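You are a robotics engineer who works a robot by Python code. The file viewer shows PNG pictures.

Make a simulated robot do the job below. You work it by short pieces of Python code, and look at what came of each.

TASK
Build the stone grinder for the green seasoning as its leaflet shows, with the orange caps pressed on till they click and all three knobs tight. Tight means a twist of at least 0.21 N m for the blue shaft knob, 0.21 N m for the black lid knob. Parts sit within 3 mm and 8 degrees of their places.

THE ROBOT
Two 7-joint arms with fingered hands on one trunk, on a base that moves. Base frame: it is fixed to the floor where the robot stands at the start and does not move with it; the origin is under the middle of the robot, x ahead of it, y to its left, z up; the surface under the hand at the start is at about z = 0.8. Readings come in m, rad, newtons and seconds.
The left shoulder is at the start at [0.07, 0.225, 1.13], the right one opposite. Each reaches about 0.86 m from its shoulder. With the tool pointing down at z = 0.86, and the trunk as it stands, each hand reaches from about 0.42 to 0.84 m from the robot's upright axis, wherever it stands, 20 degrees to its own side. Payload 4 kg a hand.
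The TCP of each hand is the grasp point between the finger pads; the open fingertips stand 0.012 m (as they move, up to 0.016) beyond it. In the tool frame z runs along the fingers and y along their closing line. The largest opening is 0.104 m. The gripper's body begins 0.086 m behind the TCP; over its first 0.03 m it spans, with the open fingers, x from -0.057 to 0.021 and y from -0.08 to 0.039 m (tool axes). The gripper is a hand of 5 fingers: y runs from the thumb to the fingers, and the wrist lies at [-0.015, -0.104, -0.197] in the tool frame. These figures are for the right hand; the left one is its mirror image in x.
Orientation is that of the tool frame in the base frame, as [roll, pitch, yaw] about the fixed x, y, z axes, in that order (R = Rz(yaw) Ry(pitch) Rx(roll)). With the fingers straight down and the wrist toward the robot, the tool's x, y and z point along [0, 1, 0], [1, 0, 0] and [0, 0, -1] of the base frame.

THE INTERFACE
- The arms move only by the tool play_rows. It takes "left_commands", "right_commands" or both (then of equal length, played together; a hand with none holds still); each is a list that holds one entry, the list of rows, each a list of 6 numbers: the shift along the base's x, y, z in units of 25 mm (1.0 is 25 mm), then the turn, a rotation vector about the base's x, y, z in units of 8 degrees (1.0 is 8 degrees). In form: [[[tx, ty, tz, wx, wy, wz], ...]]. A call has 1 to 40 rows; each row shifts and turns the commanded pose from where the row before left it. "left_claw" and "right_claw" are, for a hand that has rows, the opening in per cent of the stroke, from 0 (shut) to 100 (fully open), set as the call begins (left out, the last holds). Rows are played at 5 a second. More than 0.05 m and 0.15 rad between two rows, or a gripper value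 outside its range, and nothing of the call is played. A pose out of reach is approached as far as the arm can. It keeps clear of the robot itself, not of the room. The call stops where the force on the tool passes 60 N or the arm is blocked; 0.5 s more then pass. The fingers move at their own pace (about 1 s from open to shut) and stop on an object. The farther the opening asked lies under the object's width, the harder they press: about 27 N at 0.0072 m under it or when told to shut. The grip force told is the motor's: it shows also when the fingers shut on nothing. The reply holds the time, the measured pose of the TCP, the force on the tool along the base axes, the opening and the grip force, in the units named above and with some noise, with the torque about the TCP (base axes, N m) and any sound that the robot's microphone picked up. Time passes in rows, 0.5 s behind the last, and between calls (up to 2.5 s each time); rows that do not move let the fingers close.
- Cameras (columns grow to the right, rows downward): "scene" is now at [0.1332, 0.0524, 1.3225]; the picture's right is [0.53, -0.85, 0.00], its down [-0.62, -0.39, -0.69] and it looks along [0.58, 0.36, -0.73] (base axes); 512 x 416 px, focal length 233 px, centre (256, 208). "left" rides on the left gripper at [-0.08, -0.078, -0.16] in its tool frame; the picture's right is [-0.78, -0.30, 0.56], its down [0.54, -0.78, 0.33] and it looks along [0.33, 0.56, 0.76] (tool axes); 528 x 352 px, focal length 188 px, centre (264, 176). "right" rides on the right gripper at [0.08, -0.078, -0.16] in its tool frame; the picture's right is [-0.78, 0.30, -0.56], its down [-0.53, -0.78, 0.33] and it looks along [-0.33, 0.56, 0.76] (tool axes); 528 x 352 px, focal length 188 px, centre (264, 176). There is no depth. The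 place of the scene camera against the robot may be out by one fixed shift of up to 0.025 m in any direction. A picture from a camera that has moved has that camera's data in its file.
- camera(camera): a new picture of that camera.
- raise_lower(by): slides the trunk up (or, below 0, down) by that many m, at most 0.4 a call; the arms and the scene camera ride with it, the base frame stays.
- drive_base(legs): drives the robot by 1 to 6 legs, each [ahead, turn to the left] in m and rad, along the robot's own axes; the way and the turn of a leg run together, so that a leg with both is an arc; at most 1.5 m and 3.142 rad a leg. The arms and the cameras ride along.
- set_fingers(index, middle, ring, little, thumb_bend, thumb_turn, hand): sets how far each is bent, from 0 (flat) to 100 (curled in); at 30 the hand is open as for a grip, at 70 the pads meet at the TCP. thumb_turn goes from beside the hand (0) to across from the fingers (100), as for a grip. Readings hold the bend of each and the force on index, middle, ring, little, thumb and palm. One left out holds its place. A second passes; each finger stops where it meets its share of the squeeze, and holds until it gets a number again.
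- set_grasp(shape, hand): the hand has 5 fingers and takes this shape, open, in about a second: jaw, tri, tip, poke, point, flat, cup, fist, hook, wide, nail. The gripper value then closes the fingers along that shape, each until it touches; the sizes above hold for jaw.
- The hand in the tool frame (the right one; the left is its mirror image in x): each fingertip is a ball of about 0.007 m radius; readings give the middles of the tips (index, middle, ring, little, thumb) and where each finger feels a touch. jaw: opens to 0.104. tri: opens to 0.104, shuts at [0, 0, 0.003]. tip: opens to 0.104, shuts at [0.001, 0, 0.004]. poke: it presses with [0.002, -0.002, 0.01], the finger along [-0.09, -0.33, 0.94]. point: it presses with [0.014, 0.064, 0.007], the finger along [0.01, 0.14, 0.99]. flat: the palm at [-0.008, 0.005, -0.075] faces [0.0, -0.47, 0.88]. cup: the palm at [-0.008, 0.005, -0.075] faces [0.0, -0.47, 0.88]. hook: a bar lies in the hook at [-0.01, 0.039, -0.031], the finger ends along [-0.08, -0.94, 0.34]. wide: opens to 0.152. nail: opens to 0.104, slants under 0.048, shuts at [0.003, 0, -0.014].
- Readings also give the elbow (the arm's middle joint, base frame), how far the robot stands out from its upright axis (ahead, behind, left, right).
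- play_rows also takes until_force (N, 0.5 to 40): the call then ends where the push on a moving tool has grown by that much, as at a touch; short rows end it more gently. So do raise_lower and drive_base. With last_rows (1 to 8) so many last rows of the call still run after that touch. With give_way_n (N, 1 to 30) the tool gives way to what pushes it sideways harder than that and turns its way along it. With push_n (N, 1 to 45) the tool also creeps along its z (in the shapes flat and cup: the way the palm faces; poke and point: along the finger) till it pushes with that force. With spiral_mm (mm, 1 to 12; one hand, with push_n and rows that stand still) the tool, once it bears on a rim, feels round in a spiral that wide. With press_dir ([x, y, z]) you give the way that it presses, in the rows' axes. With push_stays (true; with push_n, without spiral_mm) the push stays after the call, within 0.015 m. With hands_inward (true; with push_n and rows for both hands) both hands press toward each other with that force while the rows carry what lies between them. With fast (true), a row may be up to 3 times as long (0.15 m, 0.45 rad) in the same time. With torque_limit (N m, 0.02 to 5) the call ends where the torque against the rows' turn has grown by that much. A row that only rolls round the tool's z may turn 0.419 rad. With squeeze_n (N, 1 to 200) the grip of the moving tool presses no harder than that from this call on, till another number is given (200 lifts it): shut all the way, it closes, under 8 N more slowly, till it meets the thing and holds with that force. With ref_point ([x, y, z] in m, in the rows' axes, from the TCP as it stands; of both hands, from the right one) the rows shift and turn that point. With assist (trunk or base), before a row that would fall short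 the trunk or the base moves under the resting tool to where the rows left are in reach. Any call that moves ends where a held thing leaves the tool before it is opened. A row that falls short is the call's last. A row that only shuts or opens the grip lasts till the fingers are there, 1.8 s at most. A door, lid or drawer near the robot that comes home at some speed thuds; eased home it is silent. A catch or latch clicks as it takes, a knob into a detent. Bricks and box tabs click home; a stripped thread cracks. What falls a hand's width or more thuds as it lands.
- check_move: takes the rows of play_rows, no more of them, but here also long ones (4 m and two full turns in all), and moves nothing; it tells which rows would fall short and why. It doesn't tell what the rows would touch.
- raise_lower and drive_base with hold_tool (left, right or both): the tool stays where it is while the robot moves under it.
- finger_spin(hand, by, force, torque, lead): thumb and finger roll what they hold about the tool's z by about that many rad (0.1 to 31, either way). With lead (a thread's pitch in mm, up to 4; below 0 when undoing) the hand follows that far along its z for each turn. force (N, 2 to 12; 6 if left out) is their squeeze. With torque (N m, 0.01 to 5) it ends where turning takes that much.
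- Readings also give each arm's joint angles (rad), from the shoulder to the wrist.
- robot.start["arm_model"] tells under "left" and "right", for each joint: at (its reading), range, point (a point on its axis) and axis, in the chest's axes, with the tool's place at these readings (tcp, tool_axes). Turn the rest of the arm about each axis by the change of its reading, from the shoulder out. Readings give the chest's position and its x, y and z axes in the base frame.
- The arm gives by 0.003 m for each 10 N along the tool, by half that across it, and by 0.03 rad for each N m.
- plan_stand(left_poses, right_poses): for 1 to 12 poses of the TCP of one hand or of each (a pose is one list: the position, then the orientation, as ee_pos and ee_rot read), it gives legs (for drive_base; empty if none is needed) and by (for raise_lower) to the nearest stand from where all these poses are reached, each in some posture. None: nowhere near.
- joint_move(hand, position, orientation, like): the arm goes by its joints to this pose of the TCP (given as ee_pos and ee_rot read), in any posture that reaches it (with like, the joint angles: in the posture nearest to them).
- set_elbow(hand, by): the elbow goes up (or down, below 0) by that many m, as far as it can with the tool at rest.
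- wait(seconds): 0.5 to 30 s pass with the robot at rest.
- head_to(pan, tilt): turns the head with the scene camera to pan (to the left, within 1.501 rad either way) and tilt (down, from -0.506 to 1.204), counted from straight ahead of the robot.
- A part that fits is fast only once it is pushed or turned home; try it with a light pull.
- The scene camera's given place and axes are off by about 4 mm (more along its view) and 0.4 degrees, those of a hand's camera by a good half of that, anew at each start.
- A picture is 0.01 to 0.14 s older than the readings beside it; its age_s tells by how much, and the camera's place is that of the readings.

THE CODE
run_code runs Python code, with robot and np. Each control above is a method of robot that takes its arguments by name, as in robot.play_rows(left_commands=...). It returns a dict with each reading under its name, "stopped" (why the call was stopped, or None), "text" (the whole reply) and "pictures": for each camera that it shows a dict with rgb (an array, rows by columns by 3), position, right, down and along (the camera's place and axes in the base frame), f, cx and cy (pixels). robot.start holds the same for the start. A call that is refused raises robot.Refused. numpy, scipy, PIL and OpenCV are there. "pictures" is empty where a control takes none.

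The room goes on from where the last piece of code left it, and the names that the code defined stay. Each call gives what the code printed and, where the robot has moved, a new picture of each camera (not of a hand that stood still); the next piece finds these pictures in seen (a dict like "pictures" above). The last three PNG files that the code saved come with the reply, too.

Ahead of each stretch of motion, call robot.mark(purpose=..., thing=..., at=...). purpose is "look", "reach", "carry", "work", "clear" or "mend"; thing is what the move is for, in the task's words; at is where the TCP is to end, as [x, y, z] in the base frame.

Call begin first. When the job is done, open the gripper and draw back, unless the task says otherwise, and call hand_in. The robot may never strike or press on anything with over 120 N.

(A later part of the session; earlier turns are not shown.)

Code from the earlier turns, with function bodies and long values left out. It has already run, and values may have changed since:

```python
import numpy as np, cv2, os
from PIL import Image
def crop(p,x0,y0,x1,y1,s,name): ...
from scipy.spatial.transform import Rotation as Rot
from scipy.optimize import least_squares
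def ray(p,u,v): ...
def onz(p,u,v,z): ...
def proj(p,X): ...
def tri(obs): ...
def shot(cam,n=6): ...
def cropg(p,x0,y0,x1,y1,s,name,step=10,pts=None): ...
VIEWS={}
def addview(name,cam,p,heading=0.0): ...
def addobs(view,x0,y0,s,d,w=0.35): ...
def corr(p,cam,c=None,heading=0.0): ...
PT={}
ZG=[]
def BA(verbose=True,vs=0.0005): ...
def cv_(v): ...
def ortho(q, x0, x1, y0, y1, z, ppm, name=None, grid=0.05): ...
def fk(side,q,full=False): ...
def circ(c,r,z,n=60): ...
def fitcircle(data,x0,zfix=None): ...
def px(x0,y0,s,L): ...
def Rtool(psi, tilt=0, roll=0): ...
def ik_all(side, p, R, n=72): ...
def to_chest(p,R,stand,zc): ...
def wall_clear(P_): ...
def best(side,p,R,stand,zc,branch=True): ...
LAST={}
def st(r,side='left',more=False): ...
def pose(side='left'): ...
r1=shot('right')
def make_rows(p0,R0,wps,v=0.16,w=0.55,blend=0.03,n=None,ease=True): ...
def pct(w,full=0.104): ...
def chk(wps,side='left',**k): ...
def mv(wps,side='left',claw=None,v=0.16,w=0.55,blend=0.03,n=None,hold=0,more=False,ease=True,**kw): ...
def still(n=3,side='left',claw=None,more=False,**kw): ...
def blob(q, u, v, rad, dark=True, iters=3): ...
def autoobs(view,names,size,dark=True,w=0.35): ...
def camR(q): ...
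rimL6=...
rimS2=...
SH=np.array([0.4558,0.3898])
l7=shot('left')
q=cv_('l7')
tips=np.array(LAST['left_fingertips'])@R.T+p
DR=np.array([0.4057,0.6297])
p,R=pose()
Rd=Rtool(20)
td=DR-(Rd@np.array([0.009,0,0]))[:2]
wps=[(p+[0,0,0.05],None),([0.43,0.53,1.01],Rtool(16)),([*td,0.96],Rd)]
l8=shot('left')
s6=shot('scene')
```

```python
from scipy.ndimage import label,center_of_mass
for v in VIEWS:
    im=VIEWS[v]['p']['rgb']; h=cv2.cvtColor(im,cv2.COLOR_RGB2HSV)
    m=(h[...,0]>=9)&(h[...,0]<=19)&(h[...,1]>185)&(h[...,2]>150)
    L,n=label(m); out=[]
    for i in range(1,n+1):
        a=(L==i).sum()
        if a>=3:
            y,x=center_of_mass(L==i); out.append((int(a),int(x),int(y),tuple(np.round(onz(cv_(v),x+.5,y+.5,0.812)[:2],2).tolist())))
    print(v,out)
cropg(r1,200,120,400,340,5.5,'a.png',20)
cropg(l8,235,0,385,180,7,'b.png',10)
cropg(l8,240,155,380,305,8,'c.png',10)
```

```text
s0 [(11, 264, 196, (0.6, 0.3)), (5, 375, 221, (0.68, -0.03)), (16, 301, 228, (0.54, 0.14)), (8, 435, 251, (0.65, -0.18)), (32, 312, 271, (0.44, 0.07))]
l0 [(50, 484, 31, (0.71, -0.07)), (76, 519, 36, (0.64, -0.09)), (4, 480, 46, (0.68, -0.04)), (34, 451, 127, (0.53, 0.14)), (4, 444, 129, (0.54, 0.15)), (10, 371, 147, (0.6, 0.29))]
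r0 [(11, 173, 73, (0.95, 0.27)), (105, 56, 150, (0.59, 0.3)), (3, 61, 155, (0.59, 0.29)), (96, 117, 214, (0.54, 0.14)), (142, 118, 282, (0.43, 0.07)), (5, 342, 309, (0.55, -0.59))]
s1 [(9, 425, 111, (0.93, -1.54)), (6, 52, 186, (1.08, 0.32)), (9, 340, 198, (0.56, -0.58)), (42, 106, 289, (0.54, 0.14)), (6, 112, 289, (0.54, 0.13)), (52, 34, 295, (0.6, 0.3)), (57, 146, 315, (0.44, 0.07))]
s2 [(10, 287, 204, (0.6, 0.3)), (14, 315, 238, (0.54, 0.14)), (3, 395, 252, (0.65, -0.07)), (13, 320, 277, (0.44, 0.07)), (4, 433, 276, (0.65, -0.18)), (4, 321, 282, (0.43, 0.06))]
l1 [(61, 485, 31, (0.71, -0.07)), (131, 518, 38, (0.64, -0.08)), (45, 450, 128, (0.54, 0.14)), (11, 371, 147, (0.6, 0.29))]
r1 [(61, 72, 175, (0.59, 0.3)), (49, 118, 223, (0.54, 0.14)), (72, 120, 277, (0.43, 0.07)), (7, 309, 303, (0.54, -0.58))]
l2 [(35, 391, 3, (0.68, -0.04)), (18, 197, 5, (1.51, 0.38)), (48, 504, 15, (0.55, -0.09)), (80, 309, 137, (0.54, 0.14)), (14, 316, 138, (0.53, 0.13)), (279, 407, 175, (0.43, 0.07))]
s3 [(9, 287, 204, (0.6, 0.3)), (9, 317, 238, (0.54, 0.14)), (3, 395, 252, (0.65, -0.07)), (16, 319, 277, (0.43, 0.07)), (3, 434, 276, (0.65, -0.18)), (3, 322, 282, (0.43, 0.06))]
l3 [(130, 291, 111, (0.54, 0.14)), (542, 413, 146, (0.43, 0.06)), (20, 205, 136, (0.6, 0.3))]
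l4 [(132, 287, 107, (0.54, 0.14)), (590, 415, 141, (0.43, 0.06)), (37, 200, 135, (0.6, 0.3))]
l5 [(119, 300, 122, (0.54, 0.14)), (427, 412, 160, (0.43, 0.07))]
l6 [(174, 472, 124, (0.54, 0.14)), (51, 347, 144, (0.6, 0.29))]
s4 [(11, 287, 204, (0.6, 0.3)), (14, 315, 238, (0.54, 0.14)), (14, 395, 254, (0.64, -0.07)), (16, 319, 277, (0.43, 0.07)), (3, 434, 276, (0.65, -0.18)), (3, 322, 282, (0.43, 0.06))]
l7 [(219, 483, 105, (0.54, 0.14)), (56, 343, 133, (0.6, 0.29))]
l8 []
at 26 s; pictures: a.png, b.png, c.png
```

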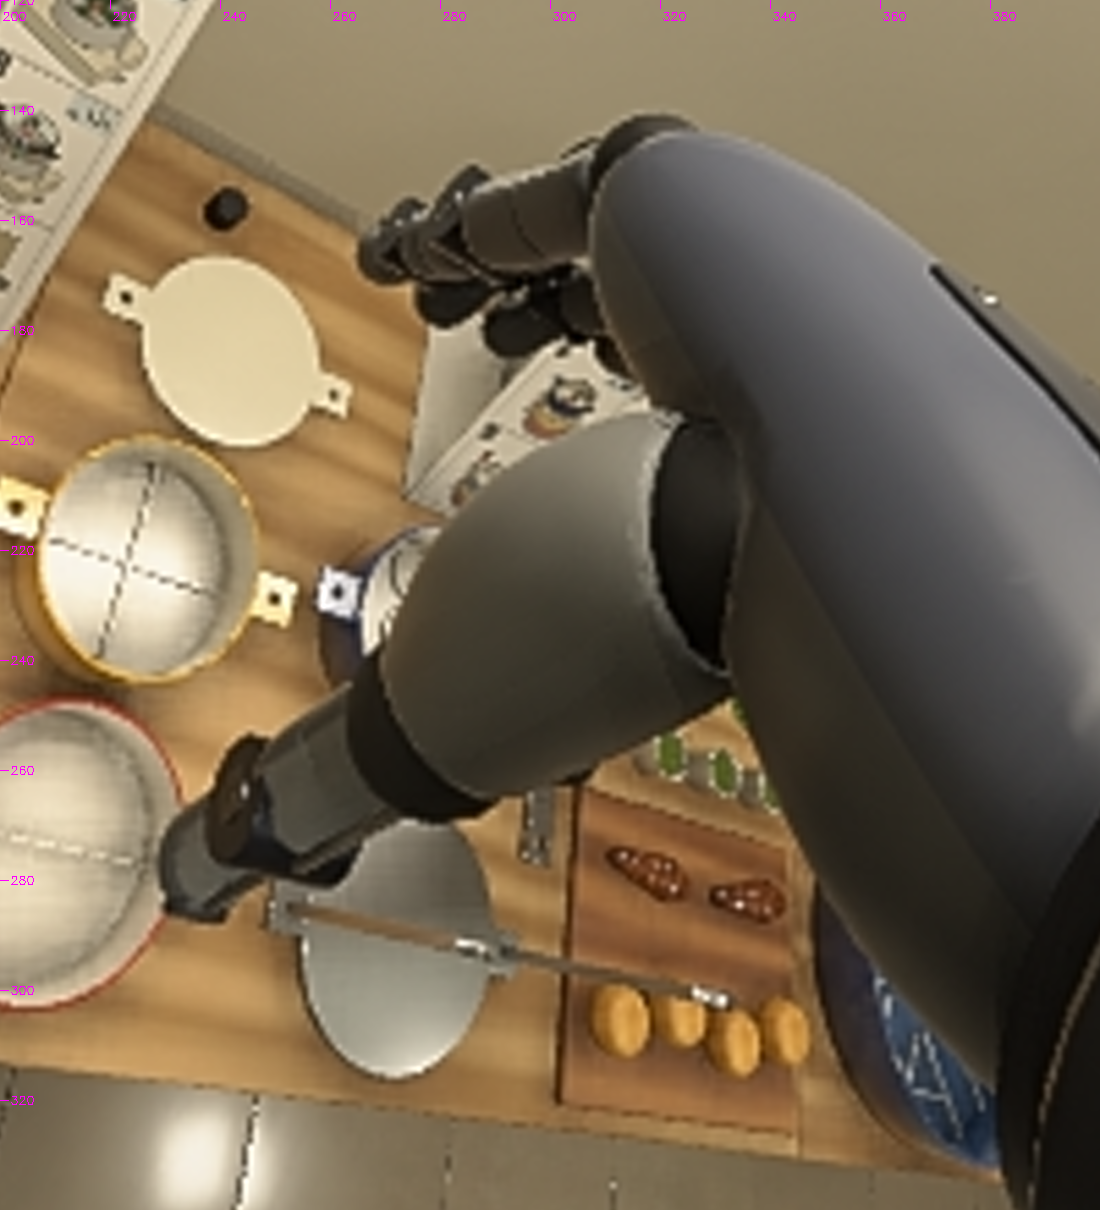

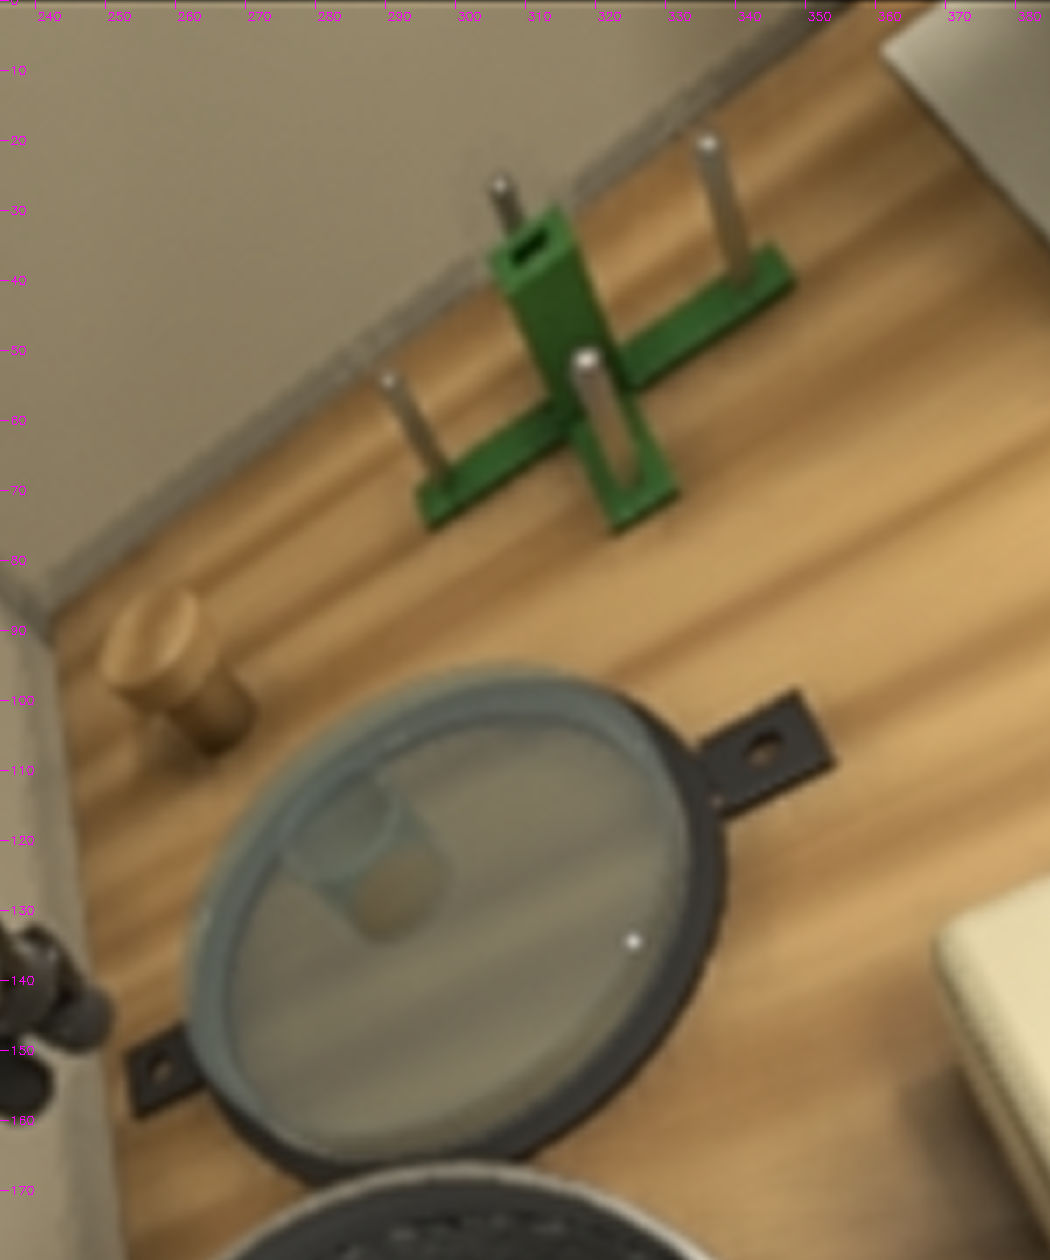

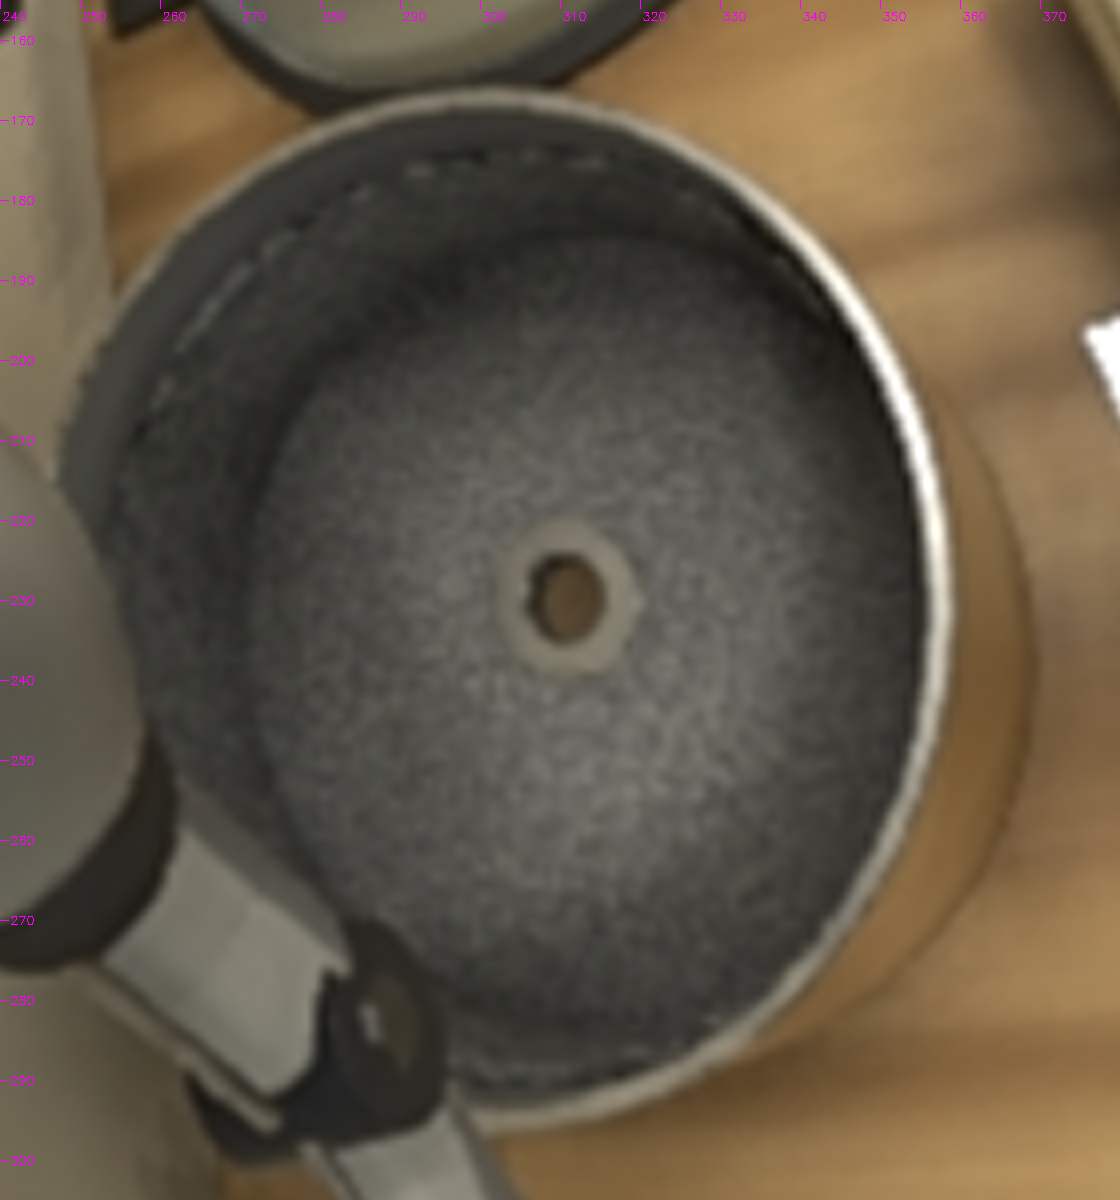

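```python
autoobs('l8',['st1'],0.013)
addobs('l8',0,0,2.5,dict(postL=(1046,330),pad2=(1136,317),pad3=(1287,504),lfBL=(1010,133)),0.5)
addobs('l8',235,0,7,dict(spN=(585,360),spR=(708,144),spF=(500,185),spL=(388,379),spH=(531,248),earR=(762,747),earL=(159,1067)))
addobs('l8',240,155,8,dict(dhole=(563,597)))
addobs('l6',160,230,9,dict(dhole=(608,510)),0.6)
addobs('s2',140,115,8,dict(dhole=(362,598),spH=(984,192),spN=(932,251),spR=(1066,236),spL=(902,176),earR=(815,455)),0.6)
addobs('l0',225,130,7,dict(spH=(290,131),spN=(340,197),spF=(256,79),earR=(497,392)),0.5)
ZG.append(['spN','spR','spF','spL']);ZG.append(['earR','earL'])
BA()
for k in('dhole','spH','spN','spR','spF','spL','earR','pad2','postL','postR','shaft'): print(k,PT[k])
rimL8=px(240,155,8,[(490,97),(640,125),(770,215),(880,370),(930,520),(940,620),(920,770),(860,920),(770,1030),(660,1095),(520,1123),(330,125),(200,215),(120,310)])
print('drum rim',fitcircle([(cv_('l8'),rimL8),(cv_('l6'),rimL6),(cv_('s2'),rimS2)],[0.41,0.63,0.08,0.9]))
print('earL',onz(cv_('l8'),235+159/7,1067/7,PT['earR'][2]))
```

```text
st1 [499.   20.5] [0.4 0.2]; 
scene [ 0.0012  0.0007 -0.0035  0.0023 -0.      0.0065  0.0006 -0.0123  0.0016]
left [-0.0035  0.0005  0.0027 -0.0028 -0.0027  0.002 ]
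right [ 0.0008  0.0018  0.0018 -0.0009  0.0026  0.0005]
l0 0.21 [('crear', array([0.2, 0.7])), ('lfBR', array([-0.5, -0.7]))]
l2 0.22 [('lfBR', array([-0.5, -0.8]))]
l3 0.43 [('postR', array([ 0.6, -1.6]))]
l4 0.09 []
l6 0.1 []
l7 0.08 []
l8 0.16 []
r0 0.2 [('lfBR', array([-0.3,  1. ]))]
r1 0.13 []
s0 0.31 [('postR', array([ 0.1, -0.9])), ('postL', array([-0.4, -1.6])), ('crear', array([ 0.3, -0.6])), ('rear', array([-0.6, -0.1])), ('lfBR', array([-0.4,  0.9]))]
s2 0.42 [('postL', array([-0.3, -1.9]))]
s3 0.47 [('postR', array([ 0.1, -1.3])), ('postL', array([-0.2, -1.8]))]
dhole [0.4071 0.6332 0.8186]
spH [0.7963 0.5694 0.8599]
spN [0.7449 0.5617 0.8536]
spR [0.802  0.5177 0.8536]
spF [0.8469 0.5765 0.8535]
spL [0.7884 0.6212 0.8536]
earR [0.6282 0.5448 0.8053]
pad2 [0.4935 0.4396 0.8645]
postL [0.4425 0.4909 0.9718]
postR [0.4713 0.2896 0.9719]
shaft [0.4569 0.3903 0.956 ]
drum rim (array([0.4075, 0.6324, 0.0808, 0.8887]), array([-0.6, -0.6, -1.8, -2. , -1.3, -0.7, -0. ,  1.2,  2.1,  1.8,  1.1,  0.5, -0.4, -0.1,  0.6,  0.2,  0.3,  0.4,  0.4, -0.1,  0.2,  0.1, -0.8, -0.7,  0.5,
       -0. , -0.3, -0.4, -1.1, -0.1,  0. ,  2. ,  0.2,  0.5,  2.5,  0.5, -1.3, -1.9, -0.4, -0.2]))
earL [0.5983 0.7479 0.8053]
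at 26 s; pictures: none, as the robot has not moved
```

```python
DR=np.array([0.4072,0.6328]); td=DR-(Rd@np.array([0.009,0,0]))[:2]
r=mv([([*td,0.93],Rd),([*td,0.85],Rd)],claw=66,v=0.09,more=True)
r=still(4,claw=100,squeeze_n=200,more=True)
l9=shot('left'); addview('l9','left',l9)
cropg(l9,180,100,400,352,4.5,'a.png',20)
```

```text
t 28.7 stop None pos [0.4086, 0.6251, 0.8512] rot [-3.14, -0.001, 1.92] F [0.0, 0.2, -0.2] T [-0.01, -0.01, 0.0] w 0.0975 gf 0.0 ff [0.1, 0.1, 0.0, 0.1, 0.1, 0.0]
    left joints allow a turn about the tool's z of : [1.571, -2.967]
   q [-0.4, 0.956, 0.389, 1.494, 0.963, -0.813, 0.086] elbow [0.0159, 0.4985, 1.0921] chest [0.0012, -0.0003, 1.2709] 
   bend [32.0, 32.0, 31.0, 31.0, 33.0, 97.0] tips [[-0.0056, 0.0561, 0.0033], [0.0109, 0.057, 0.0036], [0.0272, 0.0579, 0.0009], [0.0438, 0.0564, -0.0192], [0.0002, -0.0566, 0.0021]]
   err mm [-1.7  0.8  1.2] deg [0.02 0.11 0.01]
t 31.2 stop None pos [0.4069, 0.6246, 0.8495] rot [-3.12, -0.004, 1.916] F [-2.0, 0.3, -2.2] T [-0.28, 0.69, -0.08] w 0.1481 gf 0.1 ff [15.6, 23.0, 9.1, 12.3, 54.7, 0.1]
    left_mean force : [-0.97, -0.45, -3.42]
    left_touch : [[-0.009, 0.0876, -0.016], [0.0113, 0.0922, -0.0297], [0.0309, 0.091, -0.0204], [0.0501, 0.0829, -0.0361], [0.0054, -0.0612, 0.0041]]
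    right_mean force : [-0.1, 0.08, -0.12]
    left joints allow a turn about the tool's z of : [1.571, -2.967]
   q [-0.391, 0.969, 0.379, 1.485, 0.972, -0.833, 0.086] elbow [0.0175, 0.5034, 1.1002] chest [-0.0009, 0.0018, 1.2713] 
   bend [14.0, 17.0, 12.0, 0.0, 32.0, 100.0] tips [[-0.0035, 0.0817, -0.0136], [0.0107, 0.0818, -0.0119], [0.0267, 0.085, -0.0188], [0.0451, 0.0767, -0.0375], [0.0082, -0.0513, 0.0004]]
at 31 s; pictures: scene, left, a.png
```

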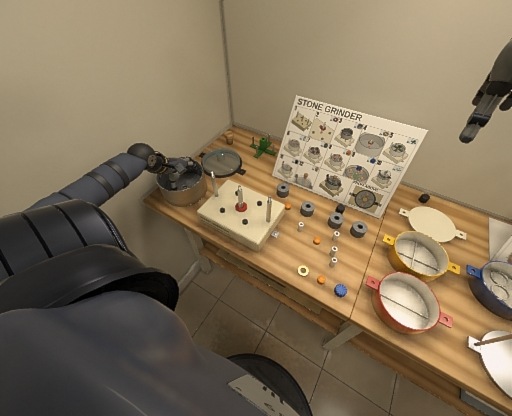

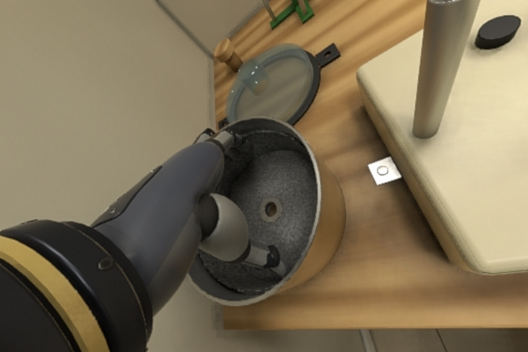

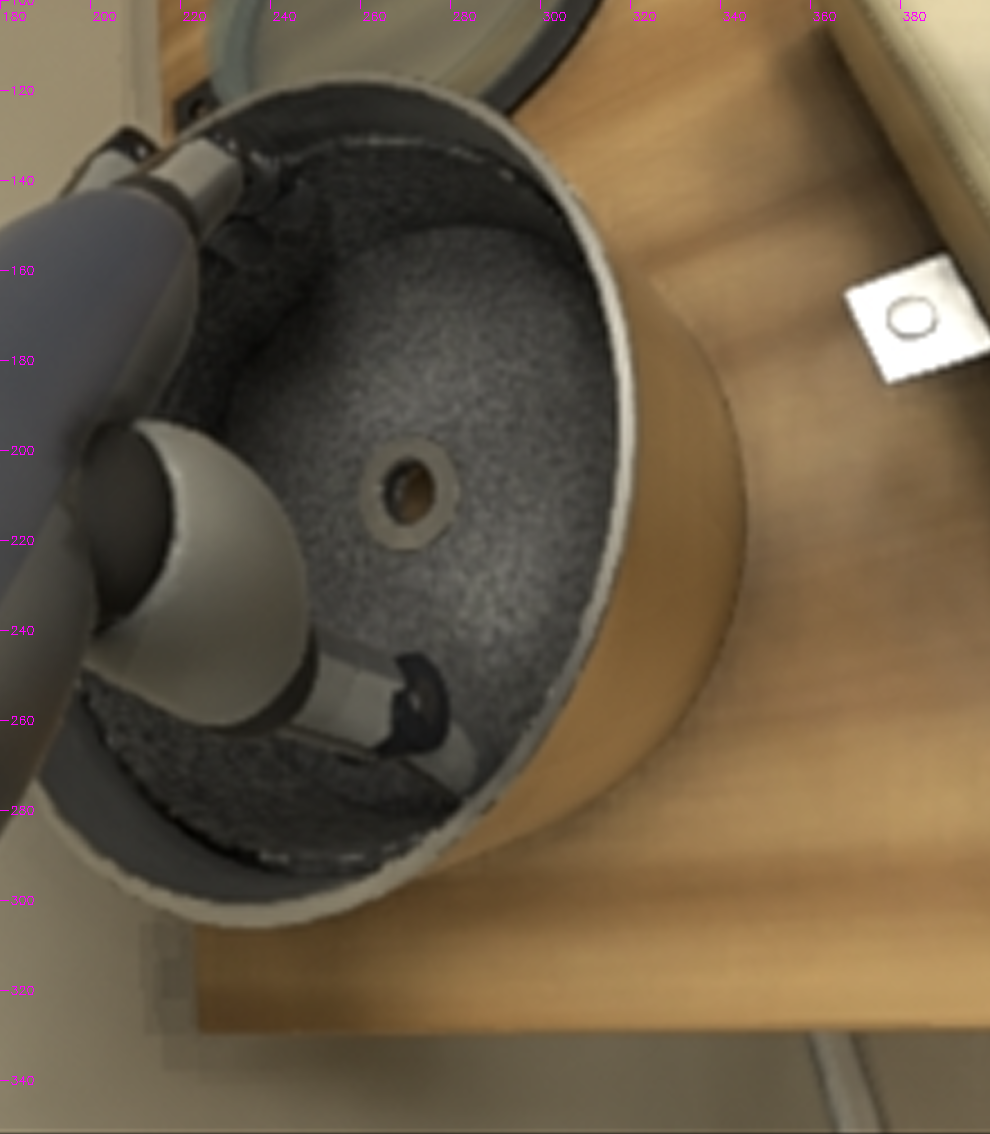

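```python
def fitcirc3(q,pts,r,x0,extra=None):
    # circle of radius r: centre(3), tilt(2); extra: (u,v,depth along the axis) of an axial point
    def res(x):
        n=np.array([x[3],x[4],1.]);n/=np.linalg.norm(n); out=[]
        for u,v in pts:
            o,d=ray(q,u,v); X=o+d*((x[:3]-o)@n)/(d@n); out.append((np.linalg.norm(X-x[:3])-r)*1000)
        if extra is not None:
            out+=list(2*(proj(q,x[:3]-n*extra[2])-extra[:2]))
        return np.array(out)
    s=least_squares(res,x0,x_scale=[.001]*3+[.01]*2); n=np.array([s.x[3],s.x[4],1.]);n/=np.linalg.norm(n)
    return s.x[:3],n,np.round(s.fun,1)
def ridge(q,c,n,r,N=72,span=0.004,mode='bright',ang=None):
    # sample along radial lines about a circle and return the pixel of the brightest ridge / strongest edge
    a=np.cross(n,[0,1,0]);a/=np.linalg.norm(a);b=np.cross(n,a); g=q['rgb'].astype(np.float32).mean(2); out=[]
    for t in (np.linspace(0,2*np.pi,N,endpoint=False) if ang is None else ang):
        e=a*np.cos(t)+b*np.sin(t); rr=np.linspace(r-span,r+span,41); uv=proj(q,c+np.outer(rr,e)).astype(np.float32)
        z=cv2.remap(g,uv[None,:,0]-.5,uv[None,:,1]-.5,cv2.INTER_CUBIC)[0]
        k=np.argmax(z); out.append((uv[k,0],uv[k,1],z[k]-max(z[0],z[-1])))
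    return np.array(out)
print(fitcirc3(cv_('l8'),rimL8,0.0805,[0.407,0.633,0.889,0,0],(240+563/8,155+597/8,0.070)))
rim9=px(180,100,4.5,[(260,100),(350,78),(440,93),(510,133),(570,205),(610,300),(627,420),(620,530),(595,625),(550,720),(490,805),(420,865),(340,902),(250,916),(160,898),(90,850),(45,795)])
q=cv_('l9'); print(fitcirc3(q,rim9,0.0805,[0.42,0.635,0.889,0,0],(180+408/4.5,100+491/4.5,0.070)))
```

```text
(array([0.4053, 0.6327, 0.8907]), array([-0.0204,  0.0124,  0.9997]), array([ 0.4,  0.8, -0.2, -0.7, -0.4, -0.1, -0.1,  0.5,  0.8,  0.2, -0.8,  0.8, -0.6, -0.6,  0.7, -0.2]))
(array([0.413 , 0.6403, 0.8888]), array([-0.0407, -0.0103,  0.9991]), array([-0.6,  0.4,  0.3,  0.4,  0.1, -0.2, -0.4, -0.1, -0. , -0. ,  0.4,  0.3, -0. , -0.1,  0.1, -0.1, -0.2,  0.3, -0. ]))
at 31 s; pictures: none, as the robot has not moved
```

```python
robot.mark(purpose="carry",thing="drum",at=[0.45,0.38,0.911])
p,R=pose()
r=mv([(p+[-0.002,-0.003,0.025],None)],v=0.05,hold=2,more=True)
l10=shot('left'); addview('l10','left',l10); s7=shot('scene')
cropg(l10,180,100,400,352,4.5,'a.png',20)
cropg(s7,130,120,250,230,9,'b.png',10)
```

```text
t 33.1 stop None pos [0.405, 0.6229, 0.8706] rot [-3.135, -0.001, 1.921] F [1.5, 0.0, -10.0] T [-0.06, 0.14, -0.02] w 0.148 gf 0.0 ff [11.6, 25.5, 9.6, 0.0, 46.8, 0.1]
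    left_mean force : [0.15, 0.04, -10.11]
    left_touch : [[-0.0124, 0.0892, -0.0193], [0.0122, 0.0908, -0.0297], [0.035, 0.0884, -0.0185], None, [-0.0083, -0.0597, 0.0047]]
    right_mean force : [0.28, -0.12, 0.0]
    left joints allow a turn about the tool's z of : [1.745, -3.142]
   q [-0.445, 0.974, 0.452, 1.555, 0.969, -0.866, 0.115] elbow [0.009, 0.5024, 1.1018] chest [0.0018, 0.0016, 1.2699] 
   bend [14.0, 16.0, 14.0, 0.0, 32.0, 100.0] tips [[-0.0083, 0.0832, -0.0149], [0.0107, 0.0818, -0.0119], [0.0301, 0.0819, -0.016], [0.0458, 0.0784, -0.0381], [-0.0039, -0.0521, 0.0023]]
   err mm [ 0.1  1.3 -3.9] deg [ 0.13 -0.87  0.28]
at 34 s; pictures: scene, left, a.png, b.png
```

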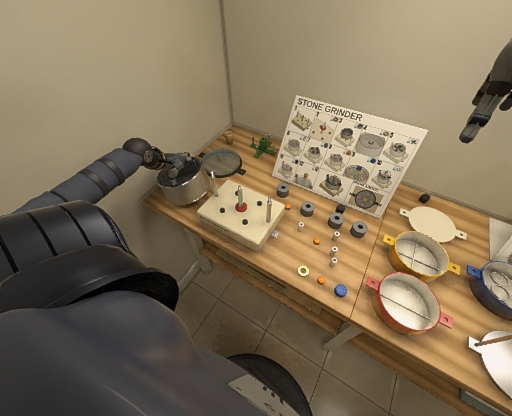

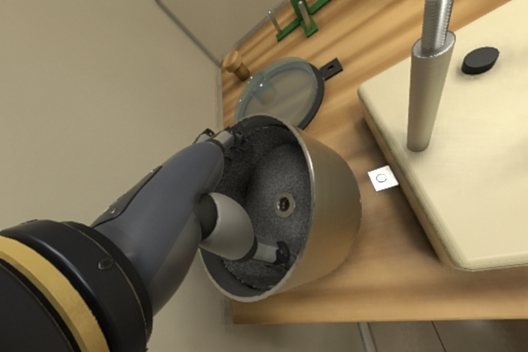

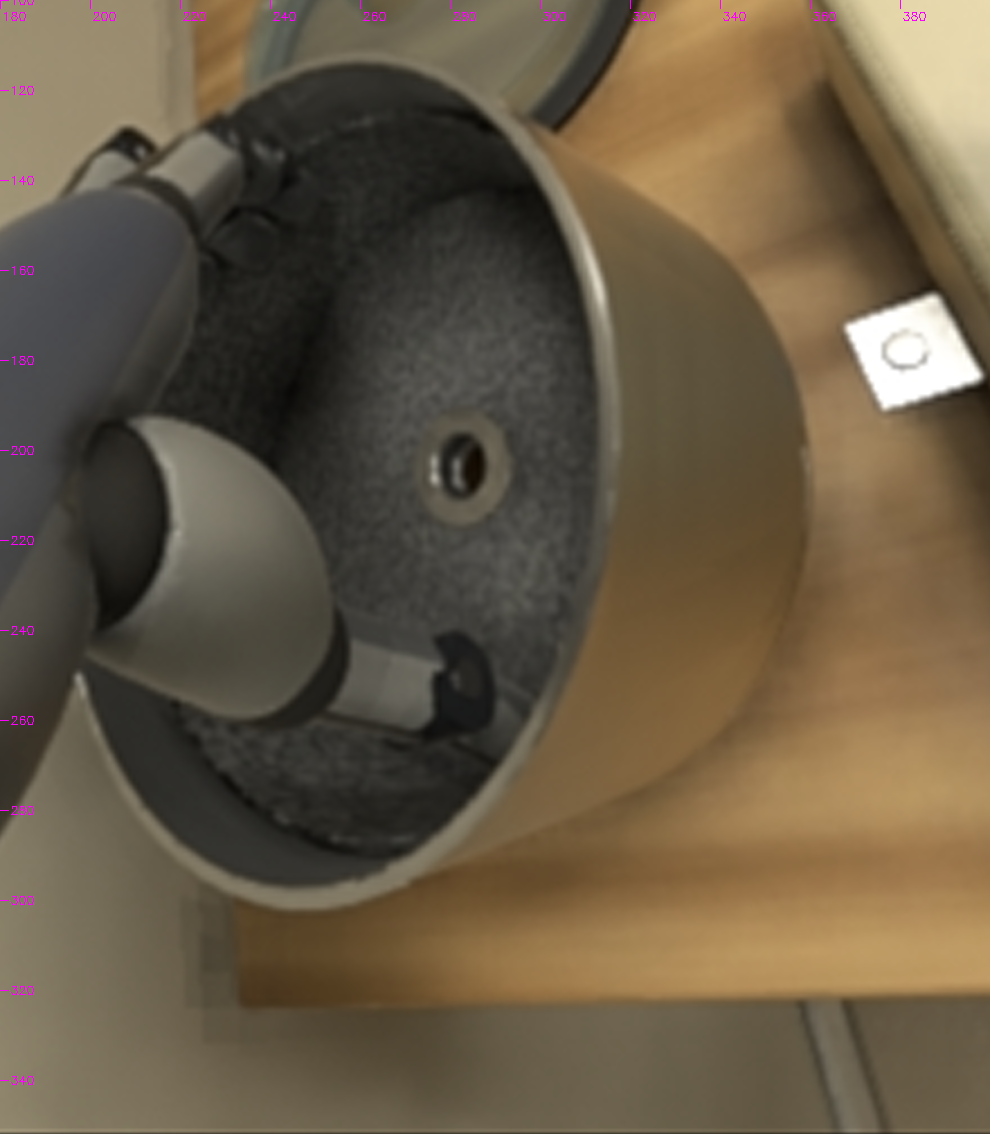

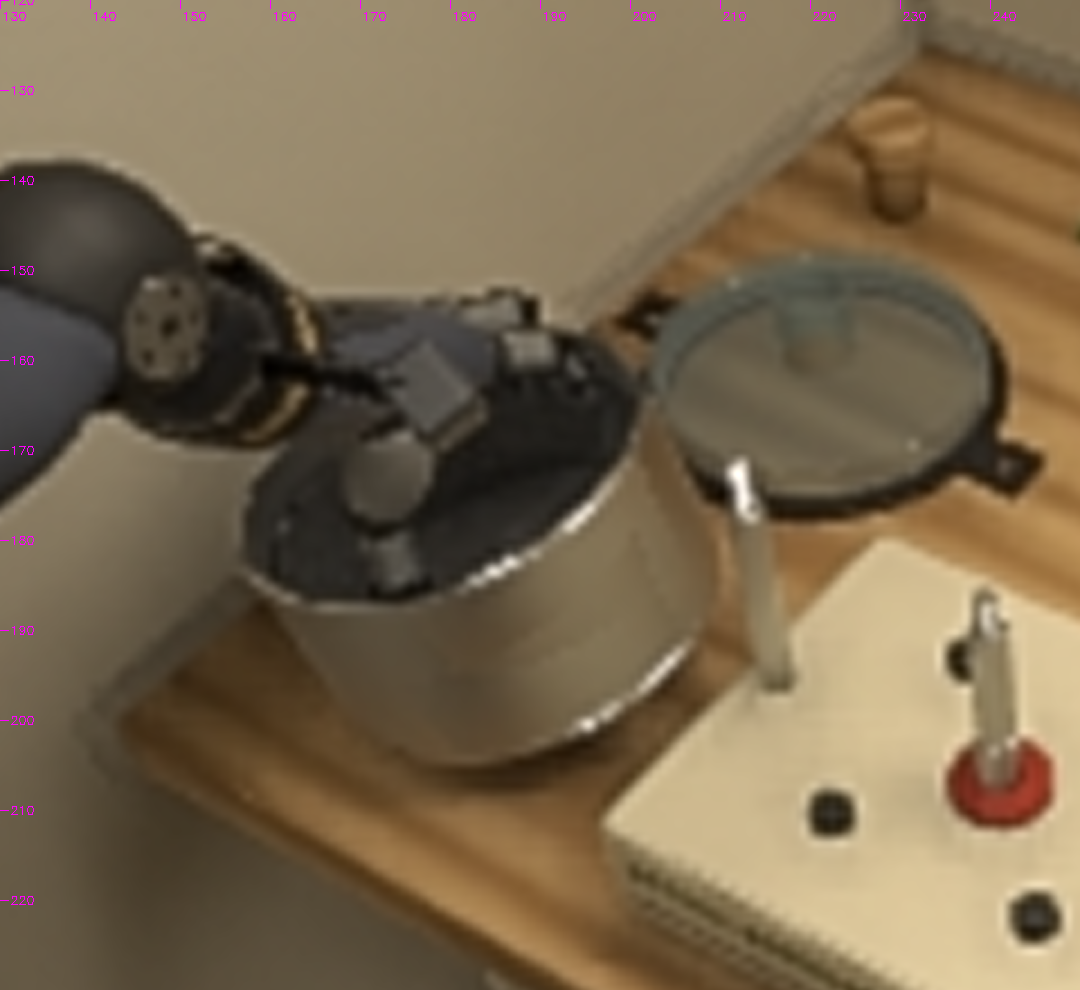

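```python
rim10=px(180,100,4.5,[(270,88),(360,62),(440,77),(510,125),(565,200),(598,300),(610,420),(603,530),(580,630),(540,730),(480,820),(400,880),(310,898),(230,885),(150,820),(100,740),(80,680)])
rim10s=px(130,120,9,[(243,520),(250,570),(300,600),(380,608),(450,592),(500,567),(580,515),(625,455),(640,400),(620,355),(270,465)])
def fitcirc3m(data,r,x0,extra=None):
    def res(x):
        n=np.array([x[3],x[4],1.]);n/=np.linalg.norm(n); out=[]
        a=np.cross(n,[0,1,0]);a/=np.linalg.norm(a);b=np.cross(n,a); t=np.linspace(0,2*np.pi,360)
        C=x[:3]+r*(np.outer(np.cos(t),a)+np.outer(np.sin(t),b))
        for q,pts in data:
            uv=proj(q,C); 
            for pt in pts:
                k=np.argmin(((uv[:-1]+uv[1:])/2-pt)**2@[1,1]); e=uv[k+1]-uv[k]; e/=np.linalg.norm(e); dd=pt-uv[k]; out.append(e[0]*dd[1]-e[1]*dd[0])
        if extra is not None:
            out+=list(2*(proj(extra[0],x[:3]-n*extra[3])-extra[1:3]))
        return np.array(out)
    s=least_squares(res,x0,x_scale=[.001]*3+[.01]*2); n=np.array([s.x[3],s.x[4],1.]);n/=np.linalg.norm(n)
    return s.x[:3],n,np.round(s.fun,1)
addview('s7','scene',s7)
q=cv_('l10')
c,n,f=fitcirc3m([(q,np.array(rim10)),(cv_('s7'),np.array(rim10s))],0.0805,[0.41,0.64,0.91,0,0.2],(q,180+462/4.5,100+465/4.5,0.070))
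print(c,n,f,np.degrees(np.arccos(n[2])))
p,R=pose(); print('in tool',R.T@(c-p),R.T@n,'lowest',c[2]-0.085*n[2]-0.081*np.hypot(n[0],n[1]))
c9,n9,f=fitcirc3m([(cv_('l9'),np.array(rim9))],0.0805,[0.42,0.635,0.889,0,0],(cv_('l9'),180+408/4.5,100+491/4.5,0.070)); print(c9,n9)
```

```text
[0.412  0.6359 0.9071] [-0.1106  0.1719  0.9789] [-0.7 -0.6 -0.3  0.3  0.9  0.3 -0.4 -0.4 -0.4  0.1  0.9  0.5 -0.8  0.1 -0.1  0.3  0.   0.1  0.3 -0.6 -0.5 -0.5 -0.9 -0.4 -0.5 -0.2 -0.1 -0.3  0.2  0.7] 11.79280070724702
in tool [ 0.0098  0.0108 -0.0366] [ 0.2004 -0.0513 -0.9784] lowest 0.8073652214151188
[0.4129 0.6403 0.889 ] [-0.0427 -0.0089  0.999 ]
at 34 s; pictures: none, as the robot has not moved
```

```python
def level_rot(n):
    ax=np.cross(n,[0,0,1.]); s=np.linalg.norm(ax)
    return Rot.from_rotvec(ax/s*np.arcsin(s)).as_matrix() if s>1e-9 else np.eye(3)
ct=R.T@(c-p); R2=level_rot(n)@R
p2=np.array([0.412,0.622,0.945])-R2@ct
r=mv([(p2,R2)],v=0.06,w=0.25,hold=2,more=True)
l11=shot('left'); addview('l11','left',l11); s8=shot('scene'); addview('s8','scene',s8)
cropg(l11,180,100,400,352,4.5,'a.png',20,pts=rim10)
cropg(s8,130,120,250,230,9,'b.png',10)
```

```text
t 35.9 stop None pos [0.4033, 0.6139, 0.9111] rot [-3.098, -0.196, 1.919] F [0.1, -1.0, 0.4] T [-0.01, -0.01, 0.01] w 0.152 gf 0.0 ff [0.0, 0.0, 0.0, 0.0, 0.0, 0.0]
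    left_mean force : [-0.09, 0.07, 0.09]
    right_mean force : [0.17, -0.12, -0.05]
    left joints allow a turn about the tool's z of : [2.967, -3.665]
   q [-0.489, 1.058, 0.459, 1.733, 0.749, -1.04, 0.316] elbow [0.0134, 0.5172, 1.1231] chest [-0.0006, 0.0001, 1.2684] 
   bend [14.0, 16.0, 12.0, 0.0, 0.0, 100.0] tips [[-0.0056, 0.0819, -0.0144], [0.0109, 0.0826, -0.0146], [0.0268, 0.0839, -0.0176], [0.0458, 0.0784, -0.0381], [0.0001, -0.0837, -0.0163]]
   err mm [ 2.4 -1.5  3.3] deg [-0.14 -0.58  0.05]
at 36 s; pictures: scene, left, a.png, b.png
```

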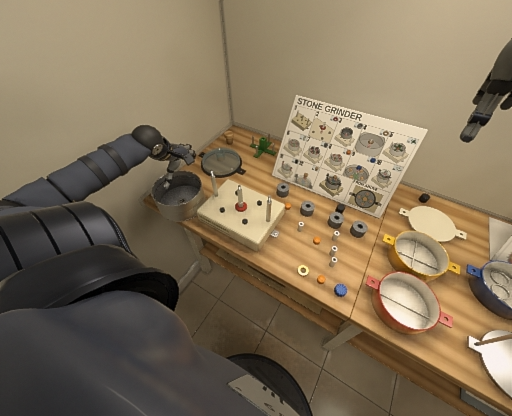

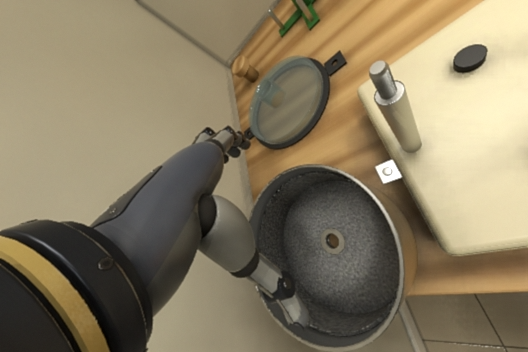

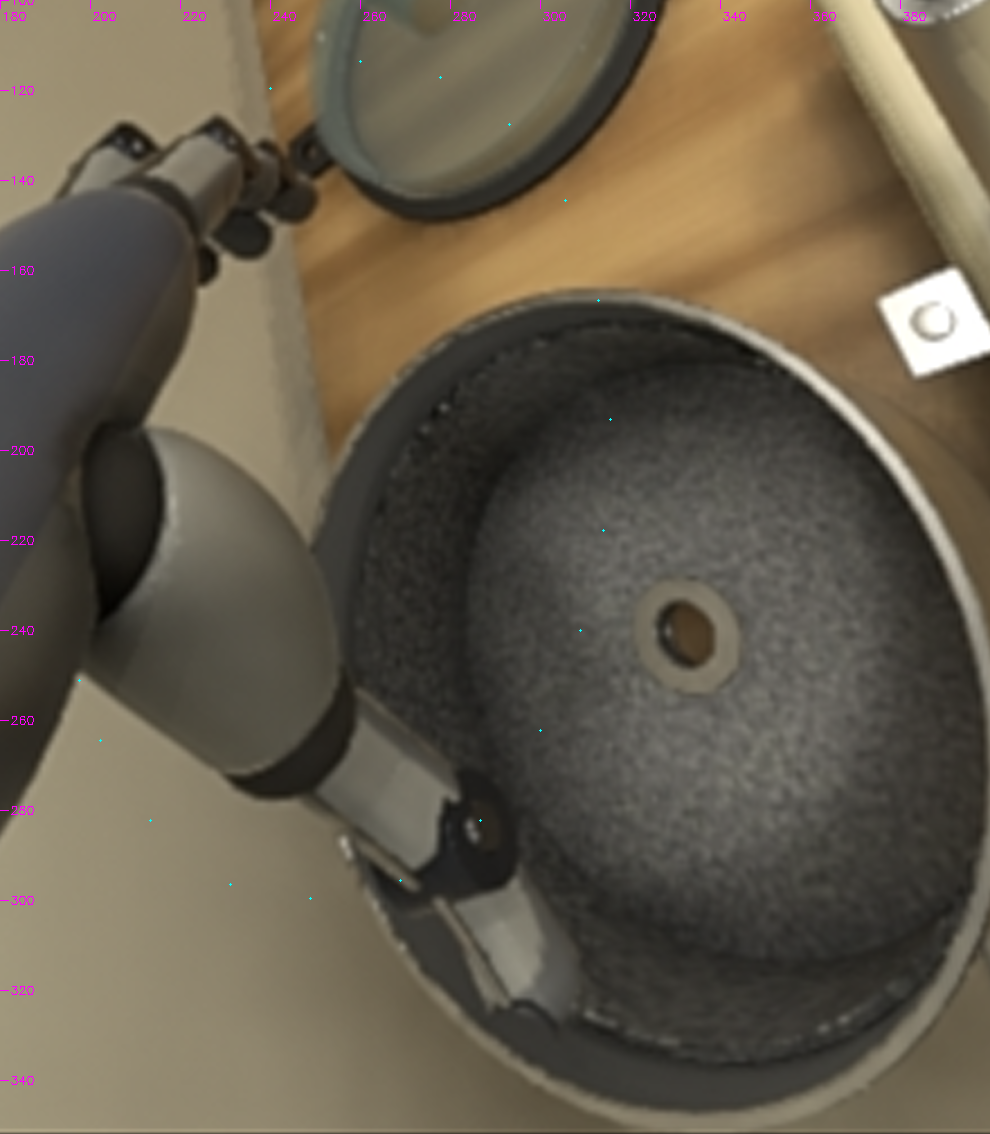

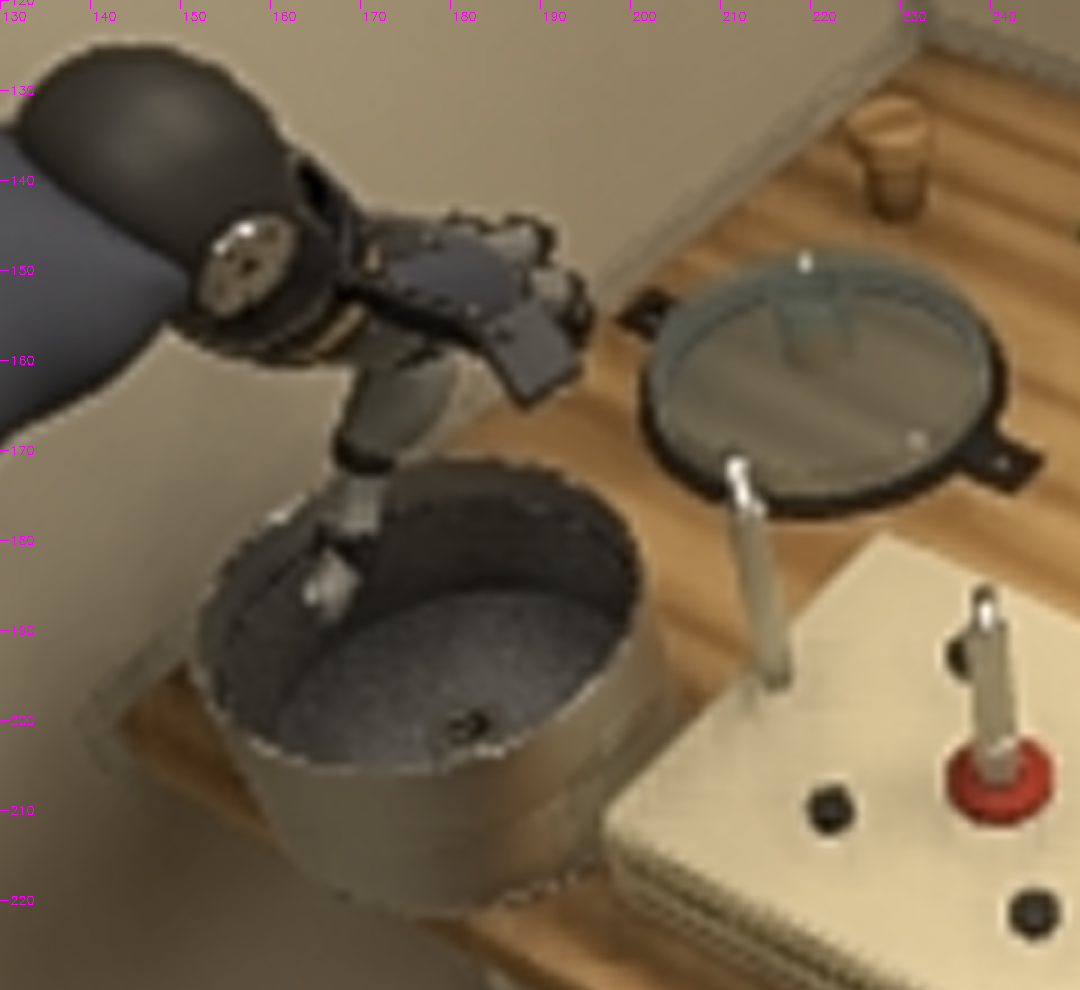

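```python
rim11=px(180,100,4.5,[(330,520),(380,410),(460,335),(590,297),(700,312),(800,372),(890,470),(950,580),(985,700),(985,870),(950,985),(890,1060),(790,1112),(690,1118),(580,1090),(480,1030),(400,945),(345,848)])
rim11s=px(130,120,9,[(197,640),(225,570),(280,518),(450,461),(540,470),(610,510),(643,575),(620,655),(560,715),(485,752),(380,770),(280,755),(215,705)])
q=cv_('l11')
c,n,f=fitcirc3m([(q,np.array(rim11)),(cv_('s8'),np.array(rim11s))],0.0805,[0.36,0.6,0.889,0,0.0],(q,180+686/4.5,100+633/4.5,0.070))
print(c,n,f)
print('hole',onz(q,180+686/4.5,100+633/4.5,0.8186))
print('rim level',fitcircle([(q,rim11),(cv_('s8'),rim11s)],[0.36,0.6,0.08,0.889]))
print('table edge',onz(q,410,294.5,0.804),onz(q,527,293.5,0.804))
# thumb outline in the tool frame, from the nearly shut pinch (view l7)
CAMT=dict(position=np.array([-0.0822,-0.0782,-0.1592]),right=np.array([-0.7761,-0.2955,0.5572]),down=np.array([0.5347,-0.7765,0.3332]),along=np.array([0.3345,0.5566,0.7604]),f=187.6,cx=264,cy=176,rgb=l7['rgb'])
qt=corr(CAMT,'left')
g=np.array([[0,y,z] for y in np.arange(-0.06,0.061,0.01) for z in np.arange(-0.10,0.011,0.01)])
im=cropg(l7,170,130,300,280,8,None,10,pts=proj(qt,g))
for y in np.arange(-0.06,0.061,0.02):
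    for z in np.arange(-0.10,0.011,0.02):
        u,v=proj(qt,[0,y,z]); cv2.putText(im,'%d,%d'%(round(y*1000),round(z*1000)),(int((u-170)*8),int((v-130)*8)),0,0.35,(255,255,0),1)
Image.fromarray(im).save('a.png')
```

```text
[0.3659 0.598  0.8878] [-0.0104  0.012   0.9999] [-1.6 -0.8 -0.3  0.3  1.4  0.5 -0.5 -1.  -0.9 -0.4  1.2  1.3  0.2 -1.1 -0.9  0.1  0.7  0.9  0.4  0.4  0.2 -0.1 -0.1 -0.   0.5  0.5  0.4  0.  -0.4 -0.2 -0.
  0.6  0.4]
hole [0.3669 0.5971 0.8186]
rim level (array([0.3661, 0.5978, 0.0804, 0.8877]), array([-3. , -0.9,  0.1,  0.5,  1.2,  0.1, -0.7, -0.9, -0.8, -0.3,  0.7,  0.8,  0.3, -0.6, -0.8, -0.3,  0.4,  0.7,  1.3,  1.3,  0.6, -0.5, -0. ,  0.2,  1.3,
        1. ,  0.4, -0.6, -1.6, -0.3,  0.4]))
table edge [0.3117 0.5341 0.804 ] [0.3203 0.4588 0.804 ]
at 36 s; pictures: a.png
```

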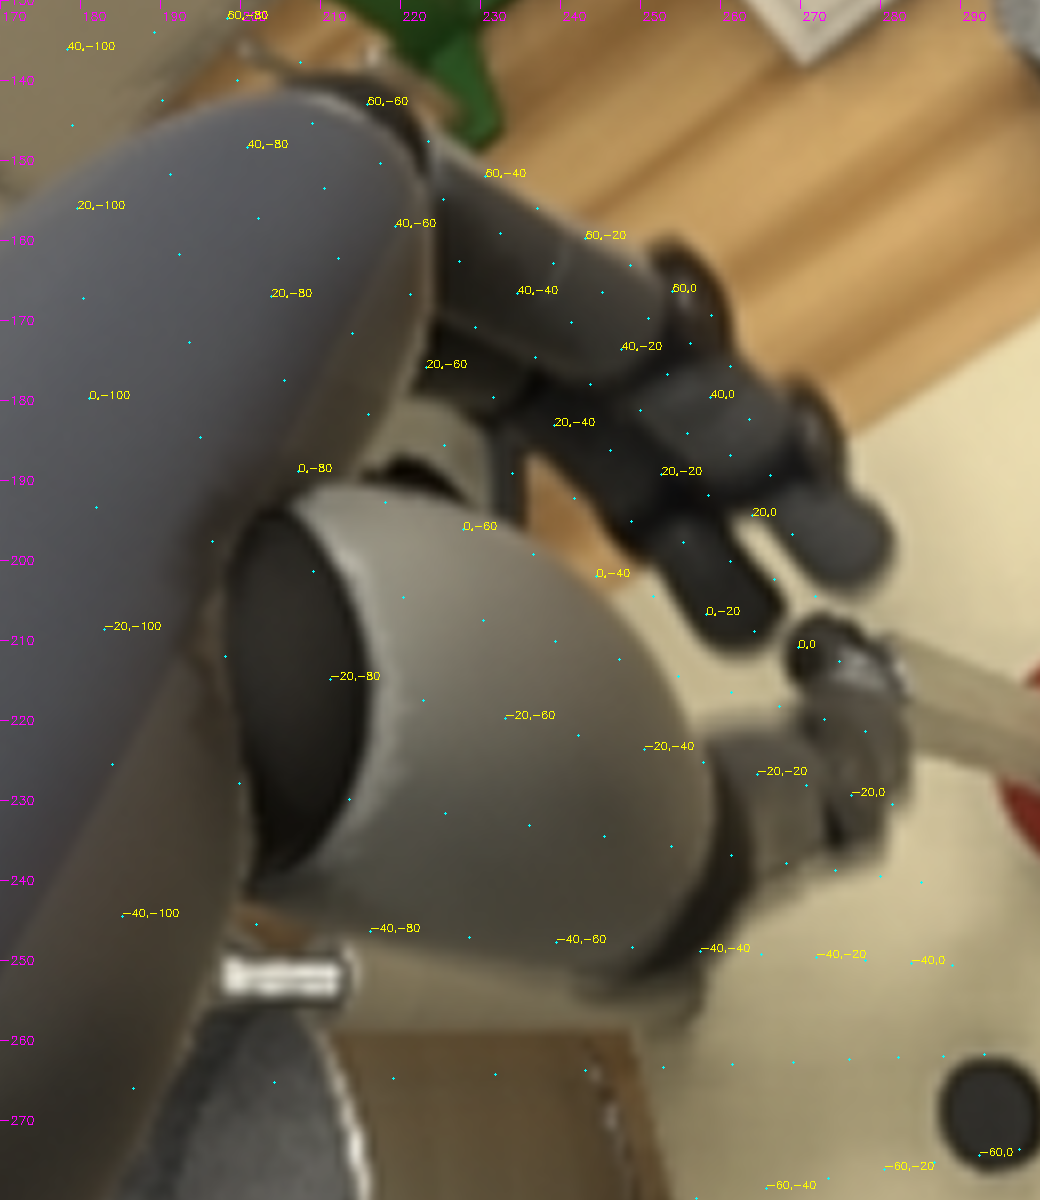

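```python
robot.mark(purpose="mend",thing="drum",at=[0.44,0.622,0.832])
DR=np.array([0.3663,0.5976]); Rg=Rtool(20,-5); e=np.array([np.cos(np.radians(20)),np.sin(np.radians(20))]); el=np.array([-e[1],e[0]])
tg=DR+0.078*e-0.003*el
wps=[([*tg,0.93],Rg),([*tg,0.875],Rg)]
chk(wps,v=0.08)
r=mv(wps,claw=30,v=0.07,w=0.4,blend=0.015,more=True)
l12=shot('left'); addview('l12','left',l12)
p,R=pose(); tips=np.array(LAST['left_fingertips'])@R.T+p
cropg(l12,180,130,400,352,5,'a.png',20,pts=proj(cv_('l12'),np.vstack([tips,circ(DR,0.0805,0.888)])))
```

```text
9 rows; every row is in reach
t 38.1 stop None pos [0.4392, 0.6215, 0.8746] rot [-3.052, -0.003, 1.918] F [0.5, 0.2, -0.5] T [-0.02, 0.02, 0.01] w 0.0427 gf 0.1 ff [0.0, 0.0, 0.0, 0.0, 0.0, 0.1]
    left joints allow a turn about the tool's z of : [1.396, -2.443]
   q [-0.208, 1.082, 0.218, 1.428, 1.019, -0.941, 0.147] elbow [0.0576, 0.5153, 1.1194] chest [-0.0005, 0.0001, 1.2684] 
   bend [56.0, 54.0, 52.0, 52.0, 53.0, 100.0] tips [[-0.0059, 0.0263, 0.0034], [0.0103, 0.0281, 0.0043], [0.0277, 0.0317, -0.0003], [0.0424, 0.0315, -0.0117], [-0.0009, -0.0284, 0.003]]
   err mm [-1.4  0.  -0.4] deg [ 0.12  0.18 -0.11]
at 38 s; pictures: scene, left, a.png
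```

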